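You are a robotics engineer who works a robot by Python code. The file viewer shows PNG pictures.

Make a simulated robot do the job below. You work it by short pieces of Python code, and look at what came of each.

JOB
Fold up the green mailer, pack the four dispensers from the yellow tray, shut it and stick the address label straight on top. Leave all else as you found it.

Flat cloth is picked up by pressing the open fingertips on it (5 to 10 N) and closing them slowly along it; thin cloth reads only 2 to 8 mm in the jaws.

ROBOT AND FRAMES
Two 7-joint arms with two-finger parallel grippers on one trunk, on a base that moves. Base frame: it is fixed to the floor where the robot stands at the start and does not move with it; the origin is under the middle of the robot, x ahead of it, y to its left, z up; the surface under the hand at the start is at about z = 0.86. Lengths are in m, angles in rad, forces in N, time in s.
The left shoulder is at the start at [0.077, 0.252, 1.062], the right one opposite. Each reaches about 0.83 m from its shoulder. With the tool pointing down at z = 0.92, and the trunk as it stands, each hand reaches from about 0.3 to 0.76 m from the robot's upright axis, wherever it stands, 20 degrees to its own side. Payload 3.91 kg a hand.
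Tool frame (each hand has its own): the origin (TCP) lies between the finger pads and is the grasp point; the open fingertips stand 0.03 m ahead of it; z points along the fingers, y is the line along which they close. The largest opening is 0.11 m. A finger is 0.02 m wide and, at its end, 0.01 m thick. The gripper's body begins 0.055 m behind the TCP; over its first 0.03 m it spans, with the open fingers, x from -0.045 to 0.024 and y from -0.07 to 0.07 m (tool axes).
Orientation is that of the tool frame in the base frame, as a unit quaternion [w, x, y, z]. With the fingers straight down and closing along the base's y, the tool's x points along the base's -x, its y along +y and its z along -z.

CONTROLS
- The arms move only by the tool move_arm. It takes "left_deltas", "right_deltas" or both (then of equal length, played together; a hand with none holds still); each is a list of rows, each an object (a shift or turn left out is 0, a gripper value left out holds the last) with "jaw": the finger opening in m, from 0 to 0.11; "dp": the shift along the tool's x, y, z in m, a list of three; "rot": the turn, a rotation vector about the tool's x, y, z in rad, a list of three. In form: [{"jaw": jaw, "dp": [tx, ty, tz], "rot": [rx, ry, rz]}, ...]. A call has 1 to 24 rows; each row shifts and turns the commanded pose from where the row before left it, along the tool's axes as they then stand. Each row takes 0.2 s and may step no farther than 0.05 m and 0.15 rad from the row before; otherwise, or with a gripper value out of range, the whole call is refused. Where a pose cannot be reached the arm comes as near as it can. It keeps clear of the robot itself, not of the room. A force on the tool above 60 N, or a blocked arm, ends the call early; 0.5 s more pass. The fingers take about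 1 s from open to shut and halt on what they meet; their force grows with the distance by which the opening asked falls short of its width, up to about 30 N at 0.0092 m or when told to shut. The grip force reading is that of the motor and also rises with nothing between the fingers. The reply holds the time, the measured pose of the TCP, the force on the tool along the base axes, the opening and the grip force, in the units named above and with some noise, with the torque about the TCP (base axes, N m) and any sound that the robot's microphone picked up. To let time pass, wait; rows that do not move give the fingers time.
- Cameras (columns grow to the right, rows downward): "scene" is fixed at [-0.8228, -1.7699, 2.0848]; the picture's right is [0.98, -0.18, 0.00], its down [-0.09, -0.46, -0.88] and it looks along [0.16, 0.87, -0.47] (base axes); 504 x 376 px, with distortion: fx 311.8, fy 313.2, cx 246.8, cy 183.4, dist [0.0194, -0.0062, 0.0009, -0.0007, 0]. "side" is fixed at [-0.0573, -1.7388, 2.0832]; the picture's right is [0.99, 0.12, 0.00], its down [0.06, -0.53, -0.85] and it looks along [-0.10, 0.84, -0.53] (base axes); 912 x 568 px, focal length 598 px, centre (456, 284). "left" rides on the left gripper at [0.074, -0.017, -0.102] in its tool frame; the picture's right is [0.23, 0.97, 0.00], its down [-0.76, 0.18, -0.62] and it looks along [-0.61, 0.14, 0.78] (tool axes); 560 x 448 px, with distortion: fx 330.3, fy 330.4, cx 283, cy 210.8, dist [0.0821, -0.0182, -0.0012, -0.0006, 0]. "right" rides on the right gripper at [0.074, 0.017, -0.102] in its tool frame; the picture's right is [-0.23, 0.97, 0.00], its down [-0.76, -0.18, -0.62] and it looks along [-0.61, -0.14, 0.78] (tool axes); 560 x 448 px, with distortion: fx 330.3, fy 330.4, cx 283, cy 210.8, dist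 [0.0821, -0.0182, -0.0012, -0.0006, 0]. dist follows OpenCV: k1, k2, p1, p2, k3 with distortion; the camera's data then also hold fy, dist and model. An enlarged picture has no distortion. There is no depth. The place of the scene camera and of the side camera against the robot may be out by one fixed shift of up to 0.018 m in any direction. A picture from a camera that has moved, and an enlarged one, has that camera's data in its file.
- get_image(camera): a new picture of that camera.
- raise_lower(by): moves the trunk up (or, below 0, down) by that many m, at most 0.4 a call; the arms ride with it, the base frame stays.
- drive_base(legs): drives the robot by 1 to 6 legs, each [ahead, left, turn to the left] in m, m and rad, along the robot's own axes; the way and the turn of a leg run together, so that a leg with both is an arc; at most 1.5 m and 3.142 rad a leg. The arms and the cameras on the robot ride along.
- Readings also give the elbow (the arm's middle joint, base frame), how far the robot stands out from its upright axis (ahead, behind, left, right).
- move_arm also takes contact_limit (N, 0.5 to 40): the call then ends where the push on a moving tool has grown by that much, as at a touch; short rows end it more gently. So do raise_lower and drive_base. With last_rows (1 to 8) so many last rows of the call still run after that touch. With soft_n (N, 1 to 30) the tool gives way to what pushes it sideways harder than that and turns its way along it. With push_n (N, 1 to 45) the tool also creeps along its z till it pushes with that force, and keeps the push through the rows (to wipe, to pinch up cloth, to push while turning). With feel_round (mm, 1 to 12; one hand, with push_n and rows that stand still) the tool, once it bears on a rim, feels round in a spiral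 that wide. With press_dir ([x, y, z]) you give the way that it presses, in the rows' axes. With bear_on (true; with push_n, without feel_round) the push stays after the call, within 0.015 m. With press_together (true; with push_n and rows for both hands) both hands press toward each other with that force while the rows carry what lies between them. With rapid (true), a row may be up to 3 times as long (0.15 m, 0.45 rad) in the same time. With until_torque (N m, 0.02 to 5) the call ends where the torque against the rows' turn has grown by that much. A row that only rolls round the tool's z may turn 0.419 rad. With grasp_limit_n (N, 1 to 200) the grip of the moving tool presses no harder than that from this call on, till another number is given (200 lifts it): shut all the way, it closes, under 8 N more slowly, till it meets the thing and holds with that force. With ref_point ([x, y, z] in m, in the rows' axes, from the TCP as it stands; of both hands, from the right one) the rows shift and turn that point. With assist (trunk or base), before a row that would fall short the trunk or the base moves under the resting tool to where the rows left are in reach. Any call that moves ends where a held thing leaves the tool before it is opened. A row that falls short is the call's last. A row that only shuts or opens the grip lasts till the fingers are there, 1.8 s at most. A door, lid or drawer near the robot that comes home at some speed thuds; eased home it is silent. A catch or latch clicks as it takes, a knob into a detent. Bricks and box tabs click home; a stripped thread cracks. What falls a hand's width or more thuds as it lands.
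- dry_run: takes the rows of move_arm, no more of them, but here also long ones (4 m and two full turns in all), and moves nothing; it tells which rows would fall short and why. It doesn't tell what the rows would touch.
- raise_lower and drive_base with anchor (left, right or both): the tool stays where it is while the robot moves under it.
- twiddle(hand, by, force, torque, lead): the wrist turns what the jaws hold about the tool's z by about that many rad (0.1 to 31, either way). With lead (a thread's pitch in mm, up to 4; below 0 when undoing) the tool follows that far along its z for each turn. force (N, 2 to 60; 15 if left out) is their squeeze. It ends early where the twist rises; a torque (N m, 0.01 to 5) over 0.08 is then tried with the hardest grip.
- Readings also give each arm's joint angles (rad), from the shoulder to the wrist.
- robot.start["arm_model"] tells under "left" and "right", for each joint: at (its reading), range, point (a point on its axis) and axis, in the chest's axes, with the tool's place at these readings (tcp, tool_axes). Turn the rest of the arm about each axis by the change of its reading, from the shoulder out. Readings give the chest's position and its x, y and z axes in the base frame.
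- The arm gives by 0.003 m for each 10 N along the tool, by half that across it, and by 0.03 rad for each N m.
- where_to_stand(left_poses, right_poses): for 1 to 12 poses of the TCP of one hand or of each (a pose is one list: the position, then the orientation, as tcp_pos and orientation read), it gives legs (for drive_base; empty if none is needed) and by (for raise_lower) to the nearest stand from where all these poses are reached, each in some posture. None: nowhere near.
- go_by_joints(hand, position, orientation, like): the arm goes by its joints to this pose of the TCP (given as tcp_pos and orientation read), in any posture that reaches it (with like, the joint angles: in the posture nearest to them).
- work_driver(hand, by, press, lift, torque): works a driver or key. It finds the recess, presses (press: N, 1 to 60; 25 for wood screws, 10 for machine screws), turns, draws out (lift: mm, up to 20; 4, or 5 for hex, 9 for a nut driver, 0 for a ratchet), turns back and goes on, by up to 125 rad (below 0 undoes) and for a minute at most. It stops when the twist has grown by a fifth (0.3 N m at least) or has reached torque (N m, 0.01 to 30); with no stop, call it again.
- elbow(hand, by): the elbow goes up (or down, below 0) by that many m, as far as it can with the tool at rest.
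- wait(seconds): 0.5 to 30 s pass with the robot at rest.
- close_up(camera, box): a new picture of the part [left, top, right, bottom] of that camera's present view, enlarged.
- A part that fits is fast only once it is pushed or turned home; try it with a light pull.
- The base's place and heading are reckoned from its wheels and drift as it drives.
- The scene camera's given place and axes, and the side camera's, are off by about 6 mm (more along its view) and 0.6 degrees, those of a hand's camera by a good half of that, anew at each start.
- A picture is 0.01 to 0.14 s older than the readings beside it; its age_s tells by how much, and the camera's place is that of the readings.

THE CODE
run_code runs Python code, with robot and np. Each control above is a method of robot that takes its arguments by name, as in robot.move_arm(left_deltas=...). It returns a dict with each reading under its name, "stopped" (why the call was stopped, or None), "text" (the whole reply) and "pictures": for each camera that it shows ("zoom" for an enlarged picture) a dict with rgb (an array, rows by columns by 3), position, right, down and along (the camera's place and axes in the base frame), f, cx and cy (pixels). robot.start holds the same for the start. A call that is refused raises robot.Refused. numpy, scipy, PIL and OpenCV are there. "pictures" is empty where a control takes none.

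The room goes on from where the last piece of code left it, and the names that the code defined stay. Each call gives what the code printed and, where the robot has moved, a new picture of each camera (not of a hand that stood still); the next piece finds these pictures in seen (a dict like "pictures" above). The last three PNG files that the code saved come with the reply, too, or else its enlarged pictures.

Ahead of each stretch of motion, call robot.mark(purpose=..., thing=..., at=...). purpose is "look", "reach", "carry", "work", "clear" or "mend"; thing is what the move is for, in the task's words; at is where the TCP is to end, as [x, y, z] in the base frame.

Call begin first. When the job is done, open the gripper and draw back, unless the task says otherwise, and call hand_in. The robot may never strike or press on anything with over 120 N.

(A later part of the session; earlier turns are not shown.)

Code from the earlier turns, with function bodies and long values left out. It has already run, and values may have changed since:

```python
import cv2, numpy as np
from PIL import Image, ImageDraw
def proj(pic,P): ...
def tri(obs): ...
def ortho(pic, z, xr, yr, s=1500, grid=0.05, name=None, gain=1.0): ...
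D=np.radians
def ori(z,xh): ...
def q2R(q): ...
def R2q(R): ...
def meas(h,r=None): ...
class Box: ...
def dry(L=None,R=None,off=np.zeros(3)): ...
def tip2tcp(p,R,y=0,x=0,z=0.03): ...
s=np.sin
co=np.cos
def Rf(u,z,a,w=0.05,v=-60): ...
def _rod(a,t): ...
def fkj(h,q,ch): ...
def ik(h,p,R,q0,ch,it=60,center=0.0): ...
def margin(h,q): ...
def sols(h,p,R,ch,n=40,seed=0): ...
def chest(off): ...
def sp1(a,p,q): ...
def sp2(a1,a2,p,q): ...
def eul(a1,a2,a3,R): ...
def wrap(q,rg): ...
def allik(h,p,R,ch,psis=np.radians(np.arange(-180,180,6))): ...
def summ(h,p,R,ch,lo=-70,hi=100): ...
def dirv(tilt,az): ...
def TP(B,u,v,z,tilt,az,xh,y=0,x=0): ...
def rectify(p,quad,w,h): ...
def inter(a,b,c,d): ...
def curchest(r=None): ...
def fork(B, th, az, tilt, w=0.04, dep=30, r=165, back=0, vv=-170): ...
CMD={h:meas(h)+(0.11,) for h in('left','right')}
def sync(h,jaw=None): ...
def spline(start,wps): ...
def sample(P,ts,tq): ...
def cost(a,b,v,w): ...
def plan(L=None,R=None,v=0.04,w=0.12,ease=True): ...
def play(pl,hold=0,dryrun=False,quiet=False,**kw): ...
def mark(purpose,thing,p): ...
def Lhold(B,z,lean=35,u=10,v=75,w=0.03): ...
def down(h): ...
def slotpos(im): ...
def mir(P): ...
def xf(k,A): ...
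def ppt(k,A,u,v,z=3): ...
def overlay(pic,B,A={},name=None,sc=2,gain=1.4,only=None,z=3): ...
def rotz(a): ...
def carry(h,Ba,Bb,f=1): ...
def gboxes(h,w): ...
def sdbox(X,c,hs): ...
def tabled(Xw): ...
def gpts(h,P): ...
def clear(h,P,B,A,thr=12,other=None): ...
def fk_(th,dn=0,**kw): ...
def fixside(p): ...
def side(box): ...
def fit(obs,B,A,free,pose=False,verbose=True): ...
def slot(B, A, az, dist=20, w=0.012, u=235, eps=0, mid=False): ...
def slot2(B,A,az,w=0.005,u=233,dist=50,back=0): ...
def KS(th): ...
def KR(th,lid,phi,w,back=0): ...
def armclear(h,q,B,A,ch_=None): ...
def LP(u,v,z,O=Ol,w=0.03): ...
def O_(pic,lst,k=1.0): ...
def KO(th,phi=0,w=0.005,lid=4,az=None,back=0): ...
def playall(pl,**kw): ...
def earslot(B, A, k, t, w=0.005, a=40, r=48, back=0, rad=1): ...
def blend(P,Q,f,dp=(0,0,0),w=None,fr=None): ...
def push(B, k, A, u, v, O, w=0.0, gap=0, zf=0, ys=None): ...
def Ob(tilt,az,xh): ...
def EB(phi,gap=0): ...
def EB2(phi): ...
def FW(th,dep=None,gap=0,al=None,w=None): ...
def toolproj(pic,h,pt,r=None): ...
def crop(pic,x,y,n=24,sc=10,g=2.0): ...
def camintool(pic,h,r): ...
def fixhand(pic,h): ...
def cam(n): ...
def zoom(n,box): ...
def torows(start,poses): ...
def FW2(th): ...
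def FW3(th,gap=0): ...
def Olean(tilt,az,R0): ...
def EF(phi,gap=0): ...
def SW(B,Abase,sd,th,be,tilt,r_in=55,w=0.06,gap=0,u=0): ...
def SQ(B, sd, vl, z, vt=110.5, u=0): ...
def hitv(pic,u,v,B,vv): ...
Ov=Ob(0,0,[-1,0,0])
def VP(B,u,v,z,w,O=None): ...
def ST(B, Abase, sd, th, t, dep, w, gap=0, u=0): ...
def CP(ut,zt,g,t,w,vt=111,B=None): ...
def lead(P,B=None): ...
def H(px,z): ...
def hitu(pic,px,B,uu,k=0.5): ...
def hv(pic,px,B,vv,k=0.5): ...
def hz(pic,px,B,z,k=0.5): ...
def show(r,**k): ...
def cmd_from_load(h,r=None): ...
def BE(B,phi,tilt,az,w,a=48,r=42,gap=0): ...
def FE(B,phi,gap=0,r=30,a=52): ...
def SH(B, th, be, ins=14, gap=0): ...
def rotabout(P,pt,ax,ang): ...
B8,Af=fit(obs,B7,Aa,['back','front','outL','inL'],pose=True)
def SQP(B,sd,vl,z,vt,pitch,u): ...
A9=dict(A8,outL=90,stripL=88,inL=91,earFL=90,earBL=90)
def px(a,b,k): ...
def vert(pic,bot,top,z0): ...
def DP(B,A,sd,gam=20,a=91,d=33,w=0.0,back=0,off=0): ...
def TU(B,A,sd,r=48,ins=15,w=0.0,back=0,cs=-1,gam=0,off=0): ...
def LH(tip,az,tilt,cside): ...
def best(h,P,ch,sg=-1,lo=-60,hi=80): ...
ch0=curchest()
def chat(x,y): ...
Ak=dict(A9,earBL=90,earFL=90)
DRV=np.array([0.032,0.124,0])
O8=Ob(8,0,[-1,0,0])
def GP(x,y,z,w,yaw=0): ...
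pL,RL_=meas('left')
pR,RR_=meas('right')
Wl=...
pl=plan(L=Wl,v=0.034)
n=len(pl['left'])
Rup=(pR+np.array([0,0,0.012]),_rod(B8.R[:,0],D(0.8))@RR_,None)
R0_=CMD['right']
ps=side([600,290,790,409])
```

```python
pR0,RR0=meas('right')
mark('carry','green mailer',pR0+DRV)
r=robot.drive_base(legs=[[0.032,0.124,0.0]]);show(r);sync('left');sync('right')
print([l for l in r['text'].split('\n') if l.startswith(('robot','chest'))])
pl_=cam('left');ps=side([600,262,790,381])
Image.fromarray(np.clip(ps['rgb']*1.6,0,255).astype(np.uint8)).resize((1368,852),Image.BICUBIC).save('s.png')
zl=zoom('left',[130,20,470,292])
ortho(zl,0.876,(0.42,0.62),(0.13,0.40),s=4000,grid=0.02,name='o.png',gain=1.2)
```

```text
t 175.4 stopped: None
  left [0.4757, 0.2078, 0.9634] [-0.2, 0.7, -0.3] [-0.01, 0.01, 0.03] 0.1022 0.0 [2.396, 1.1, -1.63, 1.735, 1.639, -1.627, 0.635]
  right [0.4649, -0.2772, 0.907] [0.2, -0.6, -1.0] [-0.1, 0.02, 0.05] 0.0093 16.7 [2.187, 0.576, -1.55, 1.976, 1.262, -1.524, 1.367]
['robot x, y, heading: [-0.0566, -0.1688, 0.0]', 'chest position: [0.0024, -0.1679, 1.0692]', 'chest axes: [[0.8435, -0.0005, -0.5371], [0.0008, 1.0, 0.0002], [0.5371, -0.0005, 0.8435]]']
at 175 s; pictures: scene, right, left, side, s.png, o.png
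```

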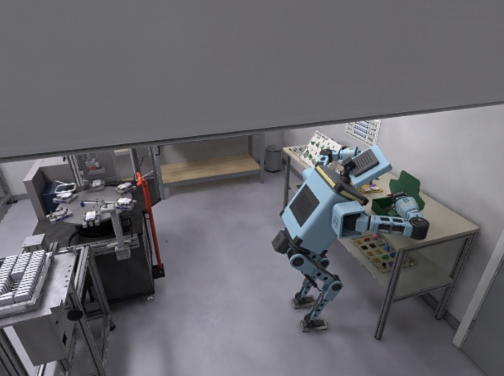

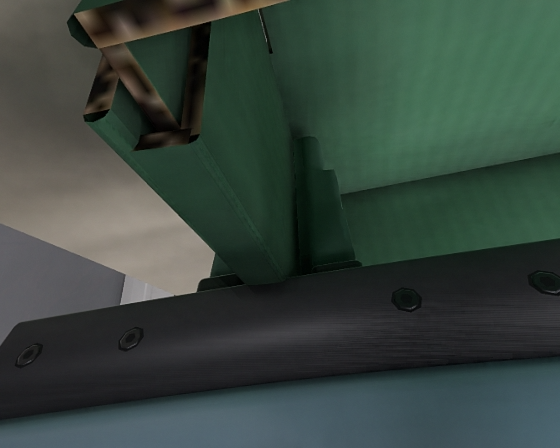

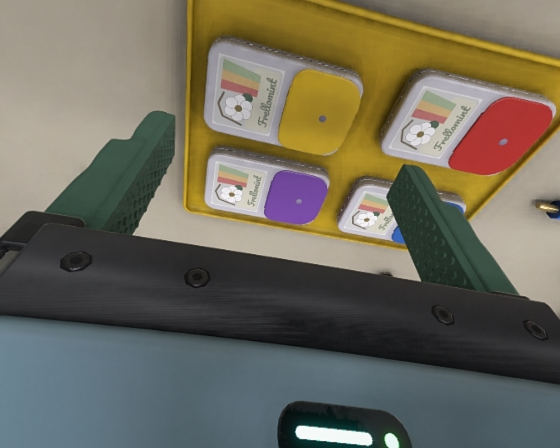

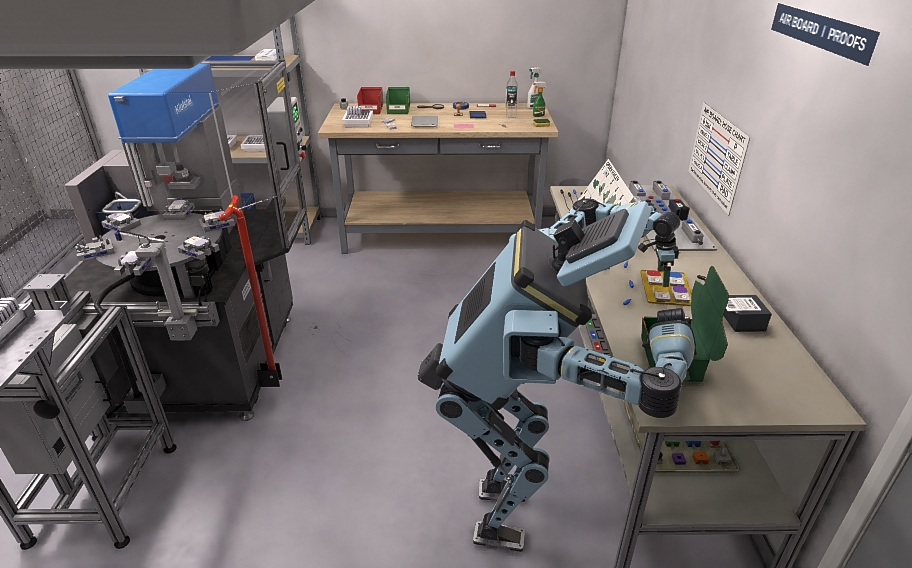

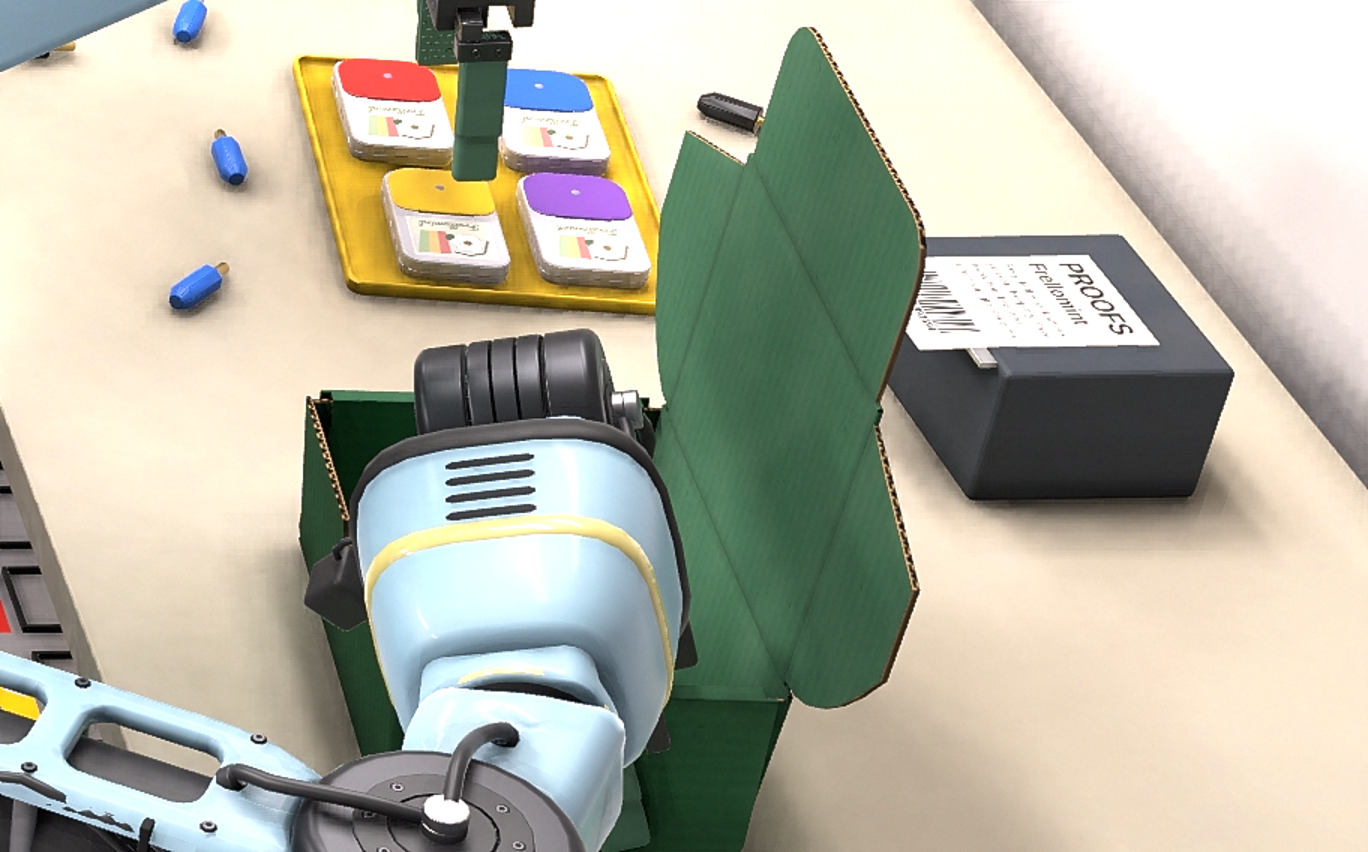

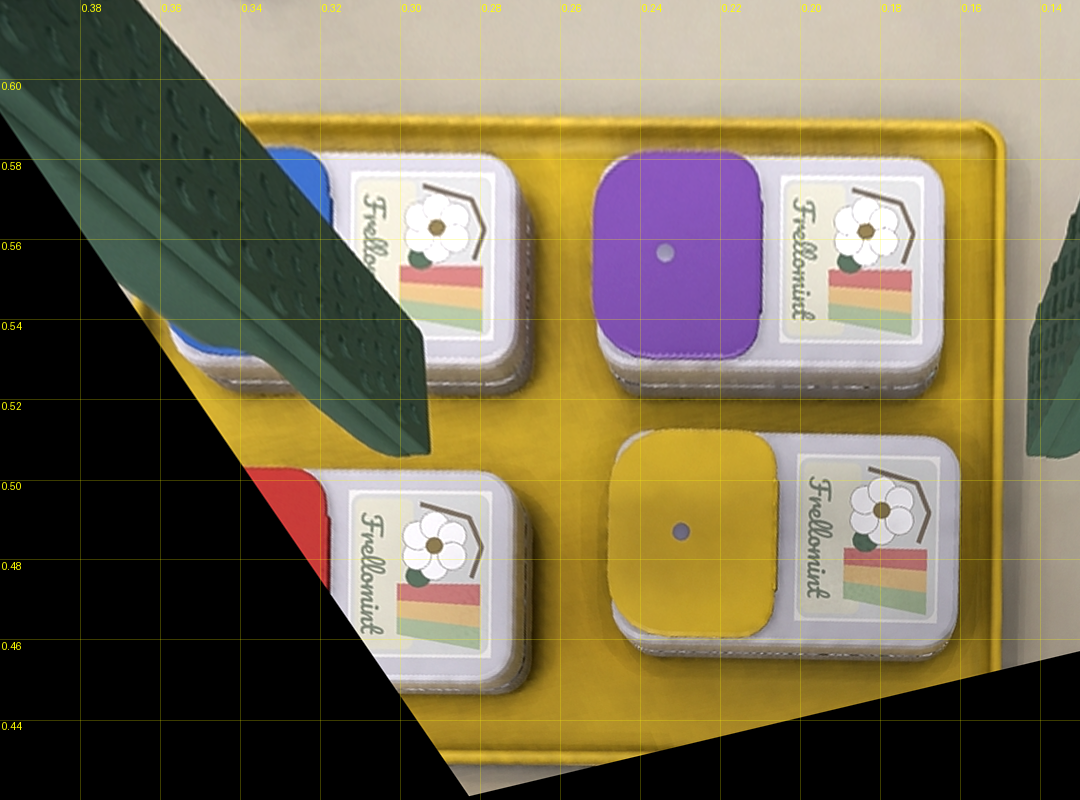

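```python
DIS=dict(yel=(0.4855,0.204,1.0),pur=(0.5545,0.2079,1.0),red=(0.4765,0.3157,0.5),blu=(0.5555,0.3148,0.5))
x,y,yw=DIS['yel']
pR,RRn=meas('right')
Wr=[(pR+np.array([0.03,-0.008,0.002]),RRn,None),(np.array([pR[0]+0.049,pR[1]-0.012,0.9015]),RR_,None)]
Wr=[(a,b,0.0) for a,b,c in Wr];CMD['right']=(pR,RRn,0.0)
Wl=[GP(x,y,0.895,0.101,yw),GP(x,y,0.8693,0.101,yw)]
CMD['left']=(*CMD['left'][:2],0.101)
pl=plan(L=Wl,R=Wr,v=0.016)
pl['right']=[(a,b,None) for a,b,c in pl['right']];pl['left']=[(a,b,None) for a,b,c in pl['left']]
mark('carry','green mailer',Wr[-1][0])
r=play(pl)
pl_=cam('left');Image.fromarray(np.clip(pl_['rgb']*1.3,0,255).astype(np.uint8)).resize((1120,896),Image.BICUBIC).save('l.png')
ps=side([620,262,790,368]);Image.fromarray(np.clip(ps['rgb']*1.6,0,255).astype(np.uint8)).resize((1368,852),Image.BICUBIC).save('s.png')
p,R=meas('left');print(p+R@np.array([0,0,0.03]))
```

```text
t 177.1 stopped: None
  left [0.4809, 0.2058, 0.9001] [-0.3, 0.9, 2.9] [-0.14, -0.01, -0.02] 0.1021 0.1 [2.269, 1.112, -1.653, 1.768, 1.548, -1.485, 0.675]
  right [0.5127, -0.2891, 0.9024] [-1.5, -1.0, 2.8] [0.03, 0.35, 0.04] 0.0093 17.3 [2.162, 0.56, -1.538, 1.789, 1.274, -1.475, 1.192]
  >> left joints allow a turn about the tool's z of: [3.665, -2.269] | right joints allow a turn about the tool's z of: [2.094, -4.189]
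  err left [-0.4  1.9  1.1] [-0.2 -0.  -0.1]
  err right [-1.2  0.1  0.9] [0.5 0.4 0.3]
[0.4851 0.2058 0.8704]
at 177 s; pictures: scene, right, left, side, l.png, s.png
```

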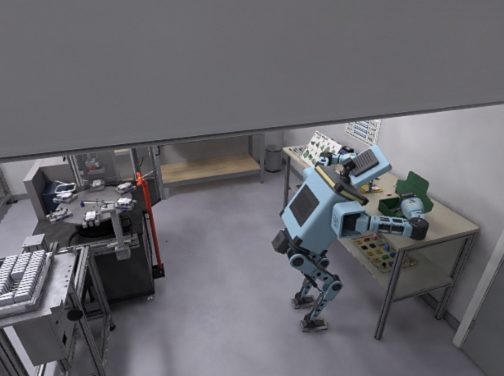

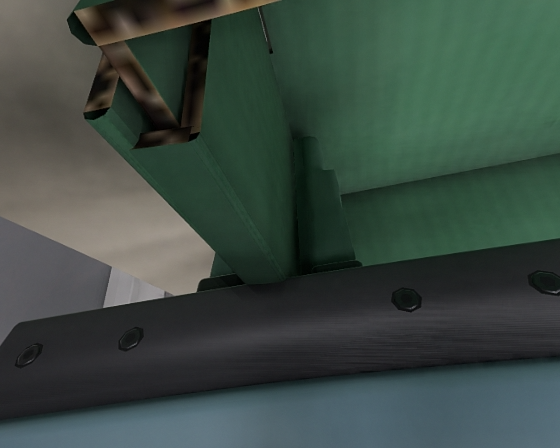

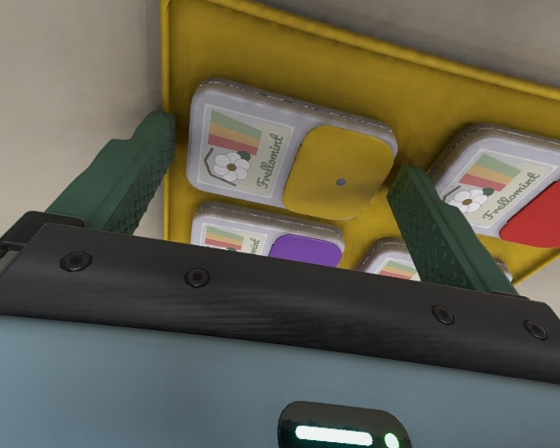

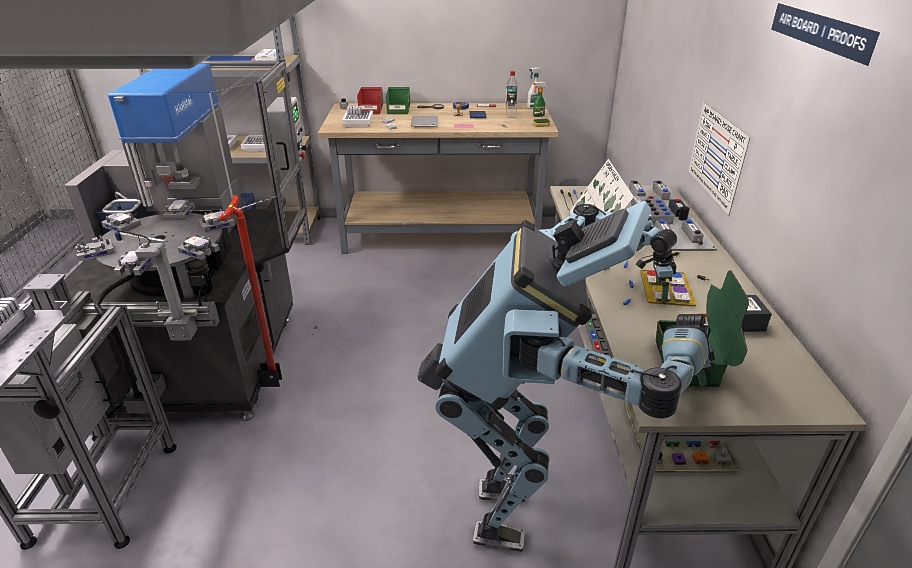

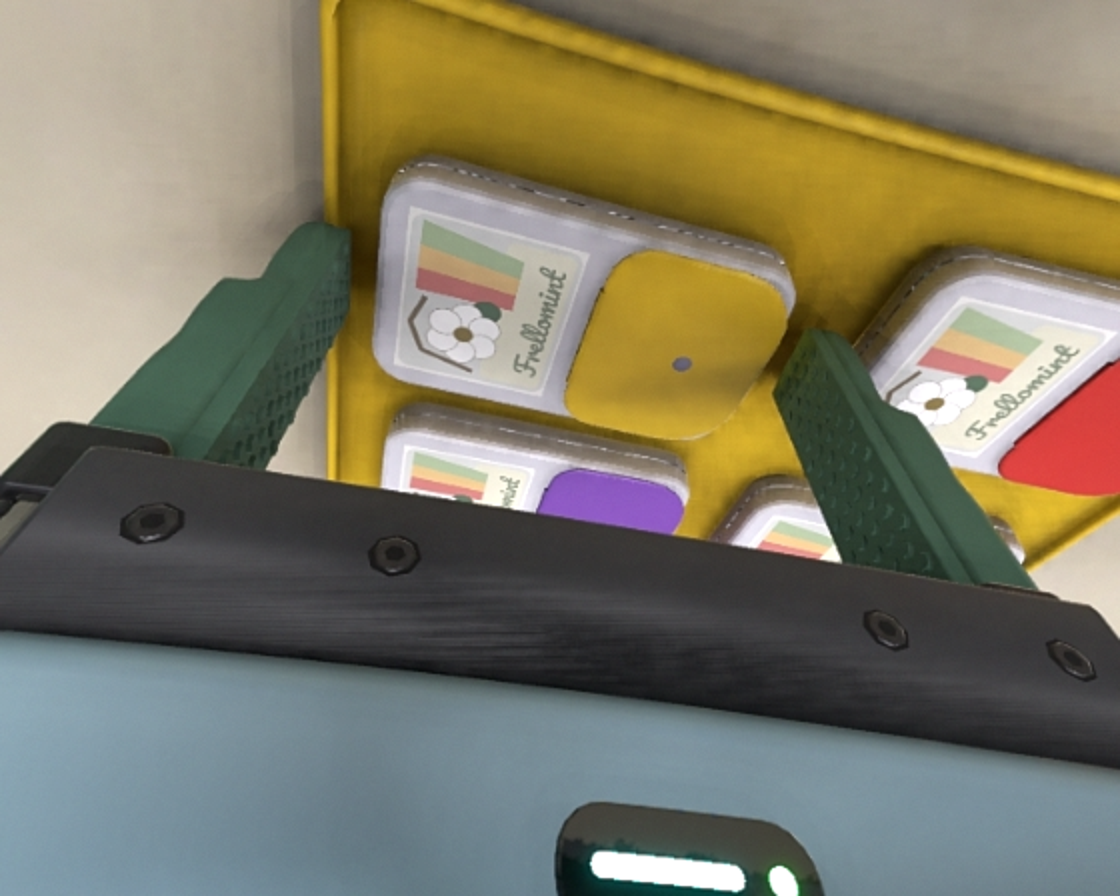

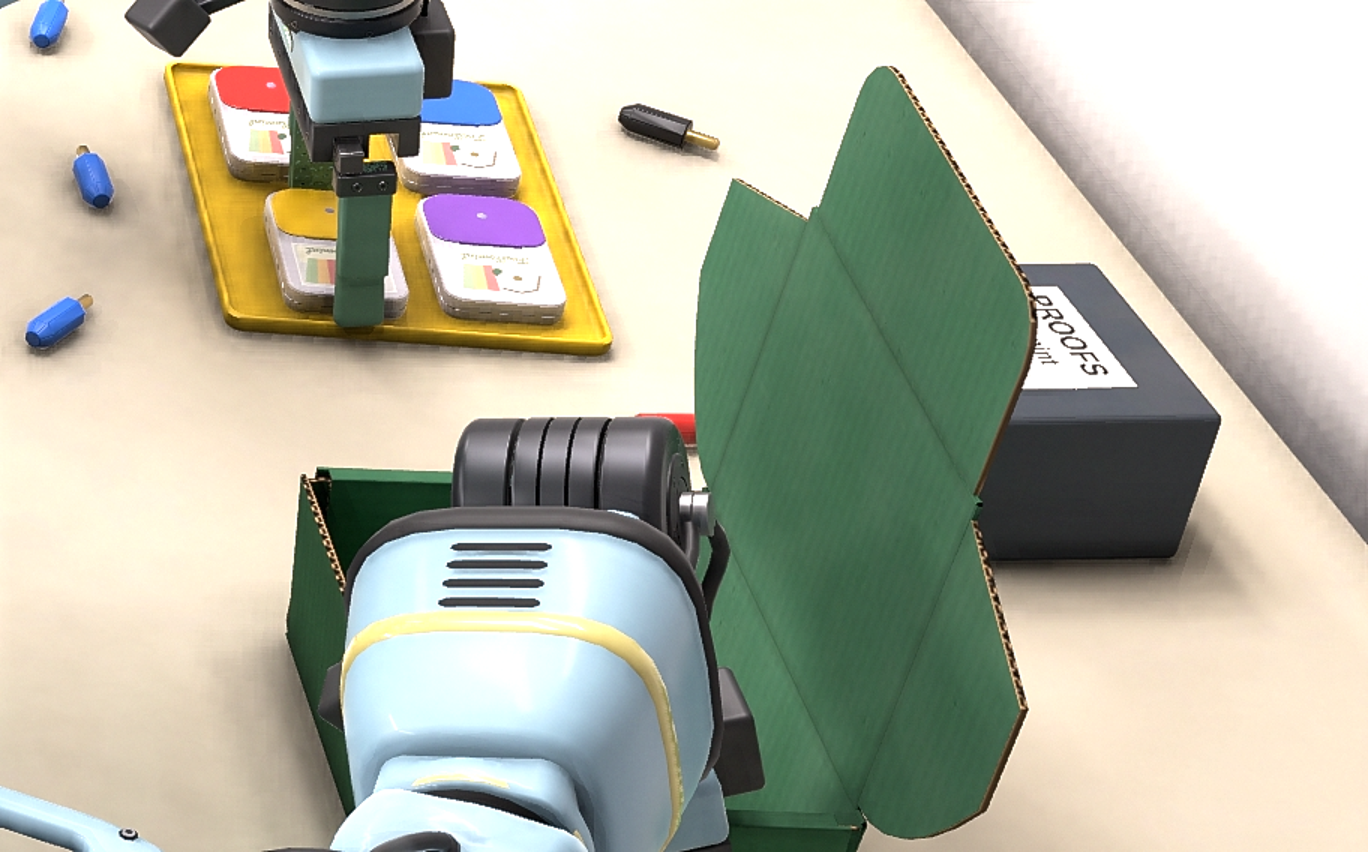

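```python
for P,pxl in [((0.487,0.230,0.876),(681,364)),((0.4923,0.1797,0.876),(462,334)),((0.4836,0.2915,0.876),(934,403))]:
    print(tri([(zl,*proj(zl,P)),(pl_,*px(*pxl,0.5))]))
mark('reach','yellow dispenser',meas('left')[0])
PL=CMD['left'];PRr=CMD['right']
PL2=(PL[0]+np.array([0,-0.0015,0.001]),PL[1],0.0)
r=play({'left':[PL2,PL2,PL2],'right':[(PRr[0],PRr[1],0.028)]*3},grasp_limit_n=15)
pr_=cam('right');ps=side([620,262,790,368])
obs=O_(ps,[('dustL',(261,170,3),(735,180)),('dustR',(261,-170,3),(1024,710)),('dustR',(215,-170,3),(984,810)),('lid',(294,-97.5,3),(977,505)),('lid',(294,97.5,3),(812,209)),('front',(-154.5,105,3),(305,477)),('outL',(-73,107,0),(287,634))],1/1.5)
Bn=Box([0.499,-0.186,0.8595],D(2.8))
B9,Af=fit(obs,Bn,A9,['back','front','lid'],pose=True)
overlay(ps,B9,Af,'s.png',sc=1.5,gain=1.6);overlay(pr_,B9,Af,'r.png',sc=2,gain=1.4)
```

```text
(array([0.4854, 0.2296, 0.8787]), [np.float64(0.0002415815883139371), np.float64(0.00024158158831375062)])
(array([0.492 , 0.1802, 0.8764]), [np.float64(0.0004551710764618145), np.float64(0.0004551710764618739)])
(array([0.483 , 0.2913, 0.8767]), [np.float64(0.0002686440058388228), np.float64(0.00026864400583846297)])
t 178.0 stopped: None
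  left [0.4796, 0.2036, 0.9017] [0.2, -0.4, 0.1] [-0.01, 0.01, 0.01] 0.0883 12.8 [2.269, 1.112, -1.651, 1.777, 1.543, -1.487, 0.684]
  right [0.5143, -0.2874, 0.9024] [0.1, -0.9, 4.7] [0.01, 0.18, 0.0] 0.0281 0.1 [2.166, 0.555, -1.539, 1.787, 1.271, -1.482, 1.19]
  >> left joints allow a turn about the tool's z of: [3.665, -2.269] | right joints allow a turn about the tool's z of: [2.094, -4.189]
  err left [-1.7  1.2  1.7] [ 0.2 -0.1  0. ]
  err right [0.4 1.8 0.9] [-0.   0.2  0.2]
{'back': 83.9, 'lid': 4.0, 'earBL': 90.0, 'dustR': 0.0, 'earBR': 90.0, 'front': 83.3, 'earFR': 90.0, 'earFL': 90.0, 'outR': 90.0, 'stripR': 88.0, 'inR': 92.0, 'outL': 90.0, 'stripL': 88.0, 'inL': 91.0} [ 0.4998 -0.1815  0.8595] 3.35 res mm [[-0.6, 0.9], [-0.3, -0.5], [0.1, 0.9], [1.3, 0.7], [-0.5, 0.3], [-0.0, -1.0], [0.3, -2.1]]
at 178 s; pictures: scene, right, left, side, s.png, r.png
```

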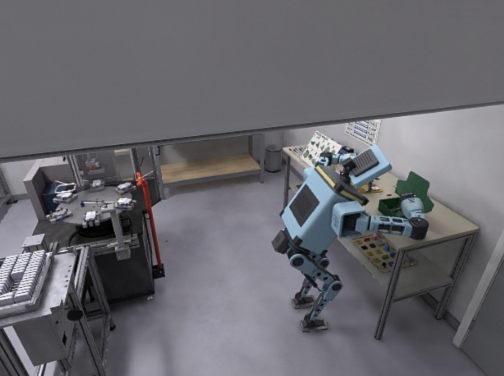

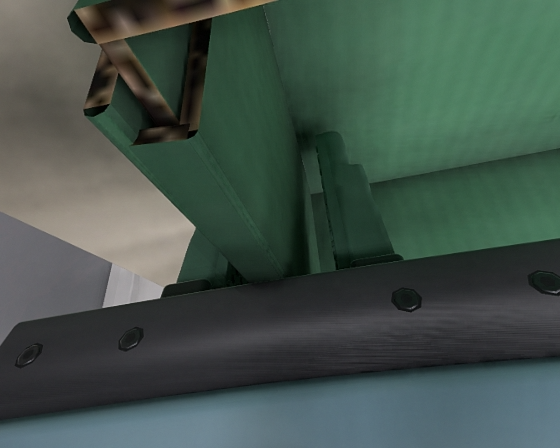

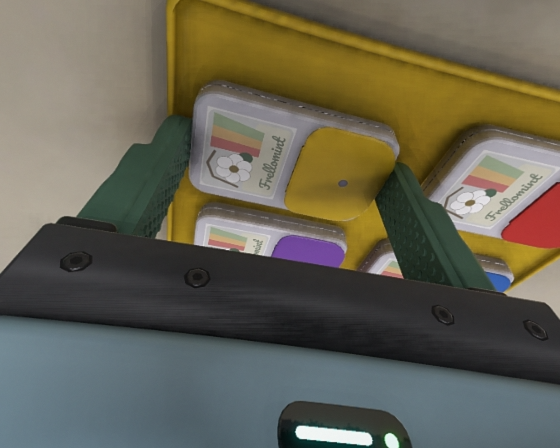

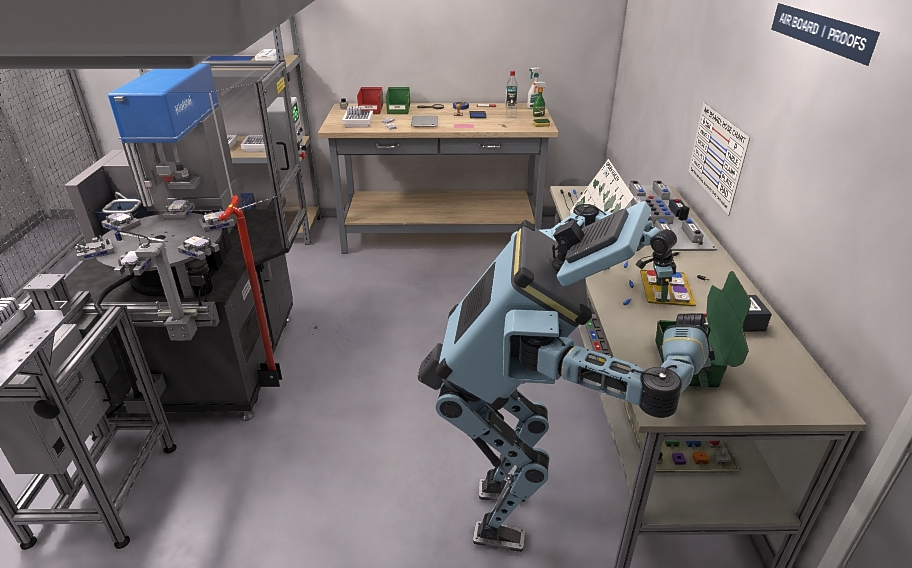

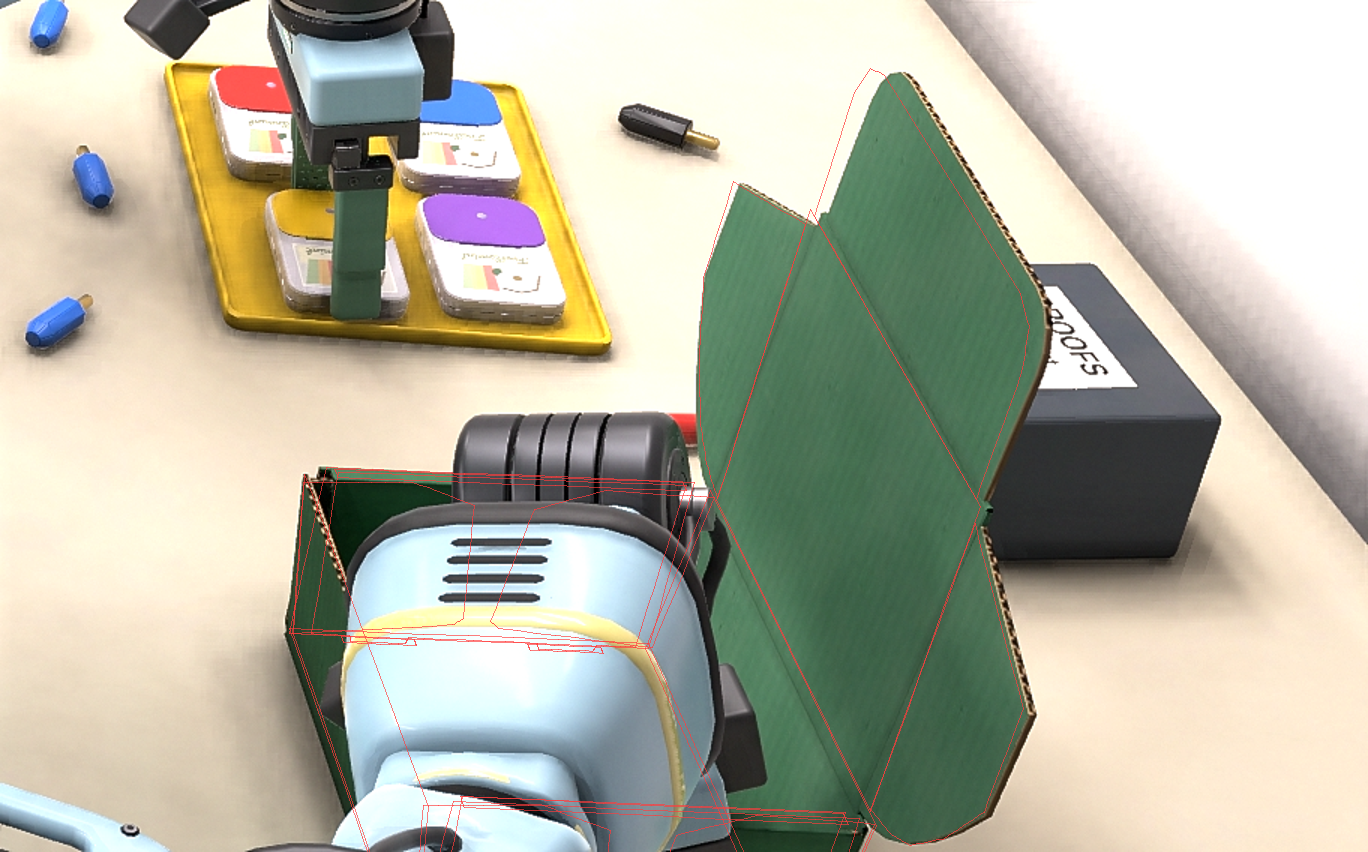

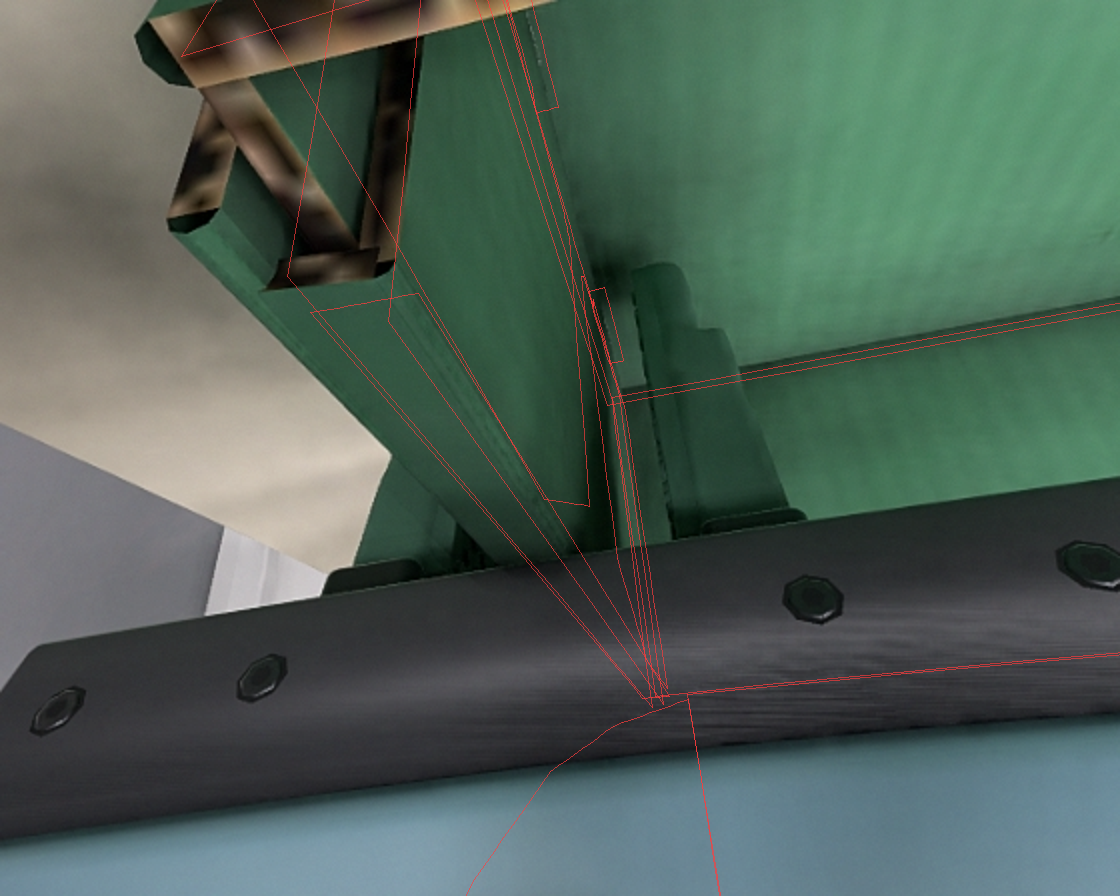

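```python
B9=Box([0.4995,-0.184,0.8595],D(3.1));A9=dict(Af,back=83.5,lid=1.5,front=84)
def BP(u,z,w,v=0): R=B9.R@O8;return (tip2tcp(B9.P(u,v,z),R),R,w)
def carry(u,zp):
    p,R=meas('left');t=p+R@np.array([0,0,0.03]);x1=min(t[0],0.535)
    return [(p+np.array([0,-0.002,0.03]),R,0.0),GP((t[0]+x1)/2,t[1]-0.09,0.955,0.0,1.5),BP(u-2,124,0.0,v=165),BP(u,122,0.0,v=45),BP(u,80,0.0,v=2),BP(u,zp+6,0.0)]
pR,RRn=meas('right');sync('right',0.028);sync('left',0.0)
Pk=DP(B9,A9,'R',w=0.028,back=52)
Wr=[(pR+np.array([-0.004,0,0.05]),RRn,0.028),(pR+np.array([-0.002,-0.025,0.115]),RRn,0.028),blend((pR,RRn,0.028),Pk,0.62,dp=(-0.01,-0.03,0.05),fr=0.45),Pk]
Wl=carry(27,13)
a=plan(R=Wr,v=0.04,w=0.13)['right'];b=plan(L=Wl,v=0.036)['left'];print(len(a),len(b))
n=max(len(a),len(b));a=a+[a[-1]]*(n-len(a));b=b+[b[-1]]*(n-len(b))
for i in range(n): print(i,B9.inv(b[i][0]).round(0),clear('right',a[i],B9,A9,thr=8,other=(b[i][0],b[i][1],0.089)),'|',clear('left',(b[i][0],b[i][1],0.089),B9,A9,thr=10))
plc={'left':b,'right':a};print(play(plc,dryrun=True))
```

```text
19 16
0 [  1. 387.  61.]  | 
1 [  1. 378.  87.]  | 
2 [ -1. 348. 106.]  | 
3 [ -3. 311. 121.]  | 
4 [ -3. 279. 132.]  | 
5 [  3. 247. 141.]  | 
6 [ 12. 213. 149.]  | 
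7 [ 19. 180. 153.]  | 
8 [ 22. 146. 154.]  | 
9 [ 22. 110. 153.]  | 
10 [ 23.  75. 153.]  | 
11 [ 23.  44. 152.]  | 
12 [ 23.  13. 132.]  | 
13 [ 23.   1. 101.]  | 
14 [23.  0. 68.]  | 
15 [23.  0. 49.]  | 
16 [23.  0. 49.]  | 
17 [23.  0. 49.]  | 
18 [23.  0. 49.]  | 
every row is in reach
at 178 s; pictures: scene, side
```

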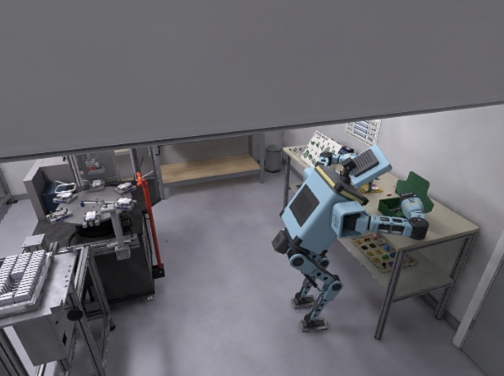

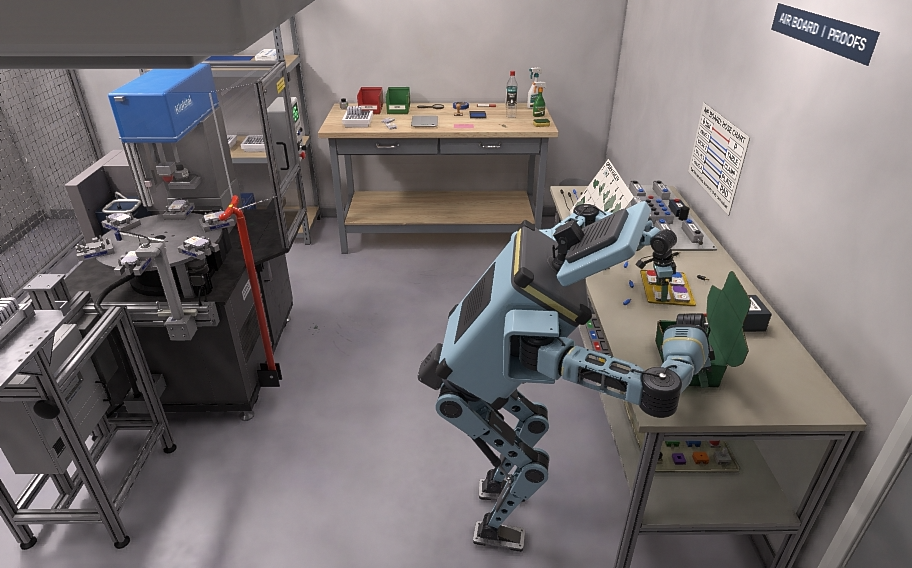

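```python
Wl=carry(-29,13)
b=plan(L=Wl,v=0.03)['left'];a=plan(R=Wr,v=0.04,w=0.13)['right'];n=max(len(a),len(b));a=a+[a[-1]]*(n-len(a));b=b+[b[-1]]*(n-len(b))
print([c for c in [clear('left',(P[0],P[1],0.089),B9,A9,thr=8) for P in b] if c])
mark('carry','yellow dispenser',BP(-29,13,0)[0])
r=play({'left':b,'right':a})
def setdown(maxd=0.012,lim=3):
    P=CMD['left'];r=play({'left':[(P[0]-np.array([0,0,maxd*f]),P[1],0.0) for f in(0.25,0.5,0.75,1)]},contact_limit=lim)
    p,R=meas('left');print('tip',B9.inv(p+R@np.array([0,0,0.03])));return r
if not r['stopped'] and r['left_finger_gap']>0.08: r=setdown()
pl_=cam('left');overlay(pl_,B9,A9,'l.png',sc=2,gain=1.8)
pr_=cam('right');overlay(pr_,B9,A9,'r.png',sc=2,gain=1.4)
```

```text
[]
t 183.8 stopped: None
  left [0.4686, -0.1847, 0.9065] [-0.5, -0.1, -0.4] [0.0, 0.0, 0.0] 0.0883 13.0 [2.306, 0.162, -1.67, 1.532, 1.606, -1.48, 1.422]
  right [0.6025, -0.3397, 1.1084] [0.1, 0.4, 0.4] [0.02, -0.01, 0.02] 0.0281 0.1 [2.449, 0.065, -1.026, 0.218, 1.475, -2.011, -1.304]
  >> left joints allow a turn about the tool's z of: [4.363, -1.571] | right joints allow a turn about the tool's z of: [0.0, -0.175]
  err left [ 2.2  1.1 -1.7] [-0.3  0.3 -0. ]
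  err right [-2.4 -2.6 -1.5] [ 0.1 -0.3 -0.4]
t 185.2 stopped: stopped in row 4 (left hand): the force on the tool changed by as much as was asked; the commanded pose now lies on the row's line, as far along as the tool got
  left [0.4673, -0.1852, 0.8994] [0.5, 0.1, 0.7] [-0.01, -0.04, -0.01] 0.0883 12.8 [2.293, 0.159, -1.677, 1.532, 1.592, -1.477, 1.426]
  right [0.6024, -0.3393, 1.1084] [-0.2, 0.4, 0.2] [0.03, 0.04, -0.02] 0.0281 0.0 [2.45, 0.063, -1.026, 0.213, 1.473, -2.009, -1.306]
  >> left joints allow a turn about the tool's z of: [4.363, -1.571] | stopped in row 4 (left hand): the force on the tool changed by as much as was asked; the commanded pose now lies on the row's line, as far along as the tool got
  err left [0.9 0.6 3.2] [0.  0.2 0. ]
tip [-28.1442   0.5528  10.1779]
at 185 s; pictures: scene, right, left, side, l.png, r.png
```

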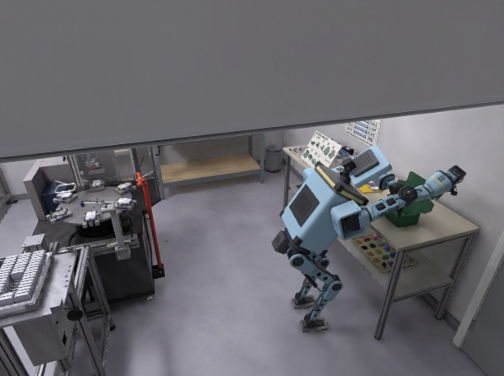

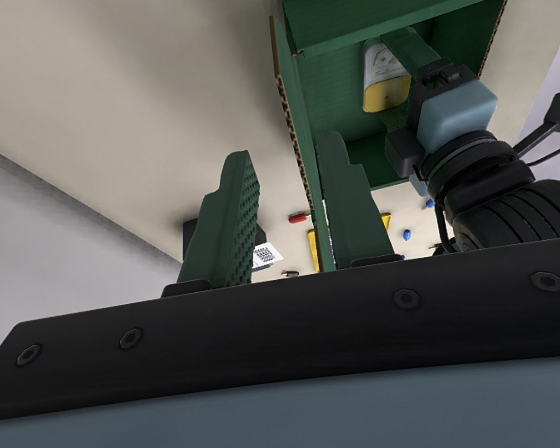

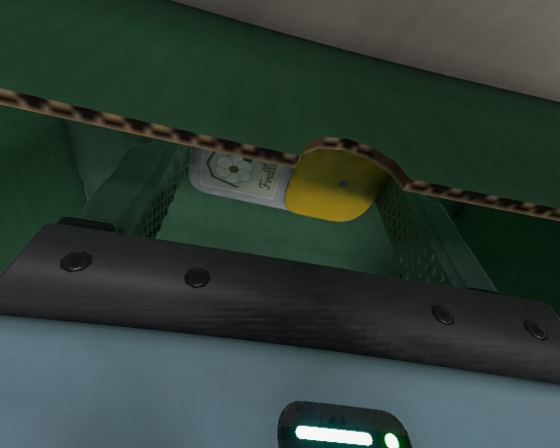

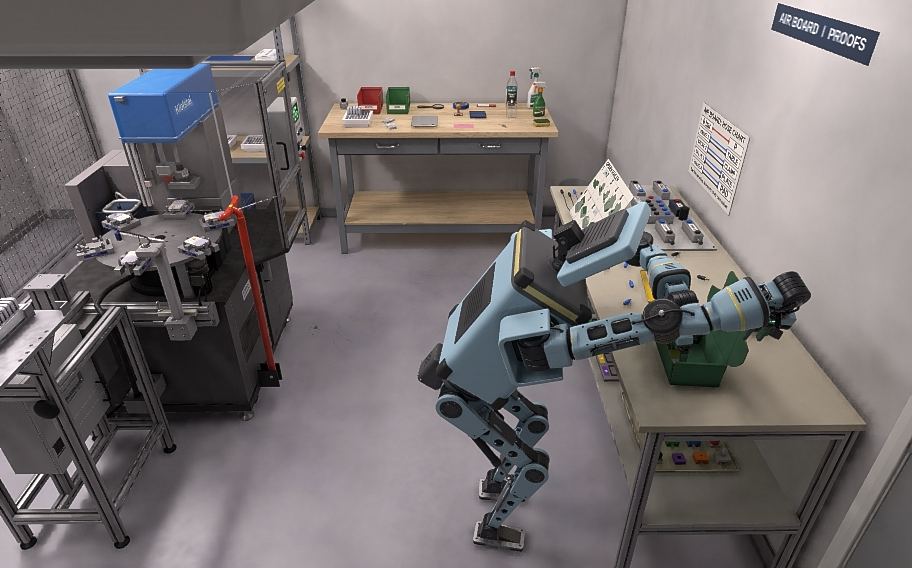

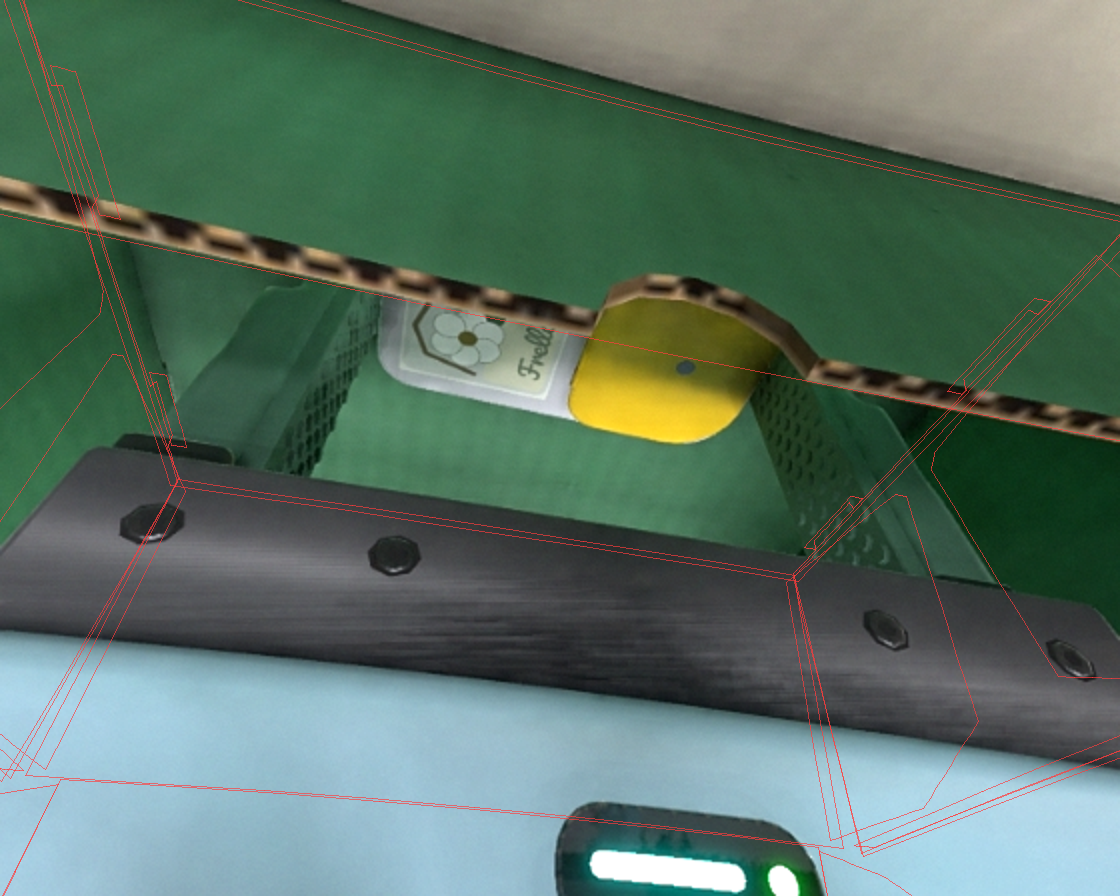

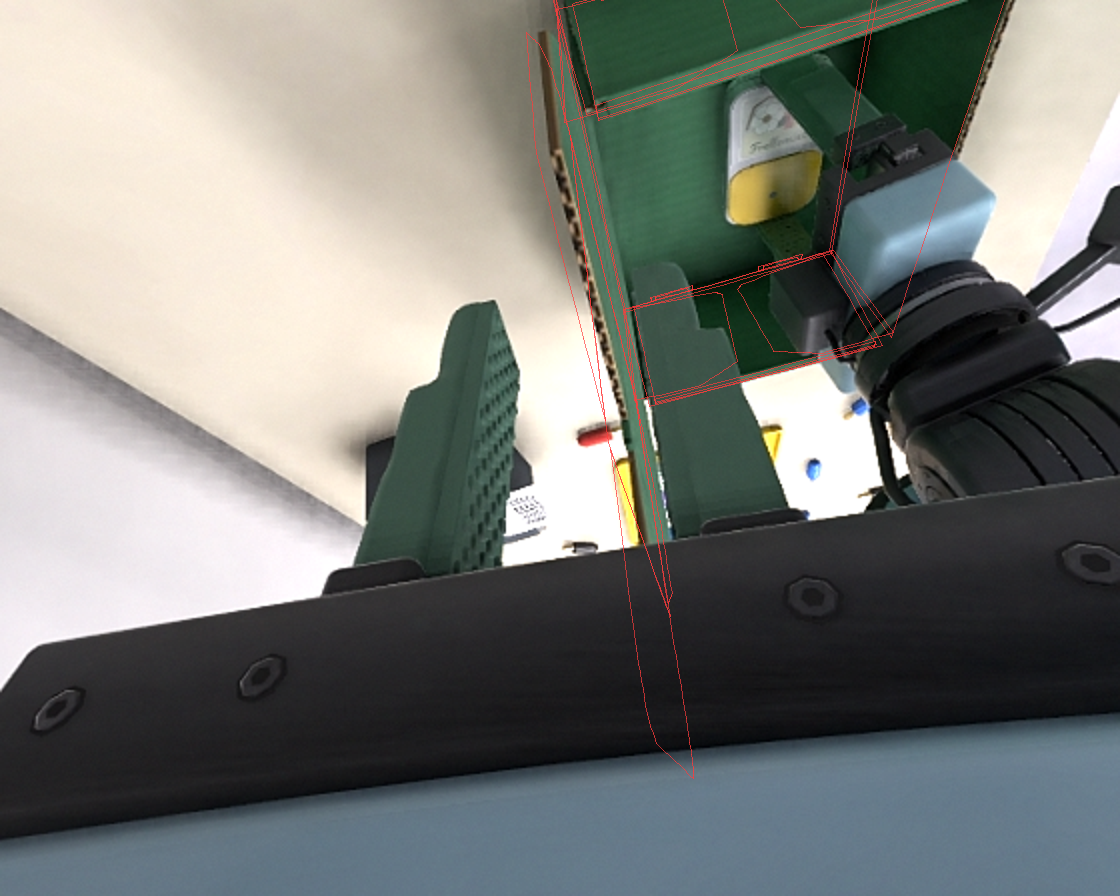

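```python
def fetch(name,w=0.099,hover=0.905):
    p,R=meas('left');t=B9.inv(p+R@np.array([0,0,0.03]));x,y,yw=DIS[name];u=t[0]
    P=CMD['left']
    W=[BP(u,t[2]+25,w),BP(u,95,w,v=8),BP(min(u+5,24),112,w,v=70),BP(min((u+(x-0.5)*1000)/2+10,24),108,w,v=190),GP(x,y-0.03,0.93,w,yw),GP(x,y,hover,w,yw)]
    pl=plan(L=W,v=0.04);pl['left']=[(P[0],P[1],w)]+[(a,b,w) for a,b,c in pl['left']]
    bad=[c for c in [clear('left',Q,B9,A9,thr=6,other=CMD['right']) for Q in pl['left']] if c];print(len(pl['left']),bad)
    mark('reach',name_of[name],GP(x,y,0.871,w,yw)[0]);return play(pl)
name_of=dict(yel='yellow dispenser',pur='purple dispenser',red='red dispenser',blu='blue dispenser')
r=fetch('pur')
pl_=cam('left');ortho(pl_,0.877,(0.42,0.62),(0.13,0.40),s=4000,grid=0.02,name='o.png',gain=1.2)
```

```text
19 ['f+/base 6, f-/base 6']
t 190.0 stopped: None
  left [0.5511, 0.2089, 0.9345] [0.2, -0.3, -0.2] [-0.01, 0.05, 0.0] 0.099 0.1 [2.302, 0.918, -1.632, 1.424, 1.59, -1.538, 0.525]
  right [0.6021, -0.3396, 1.109] [-0.9, -0.3, -0.3] [-0.01, -0.02, -0.03] 0.0281 0.0 [2.45, 0.054, -1.018, 0.195, 1.459, -2.009, -1.318]
  >> left joints allow a turn about the tool's z of: [3.491, -2.443]
  err left [ 0.8  1.1 -0.2] [0.  0.2 0.2]
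at 190 s; pictures: scene, left, side, o.png
```

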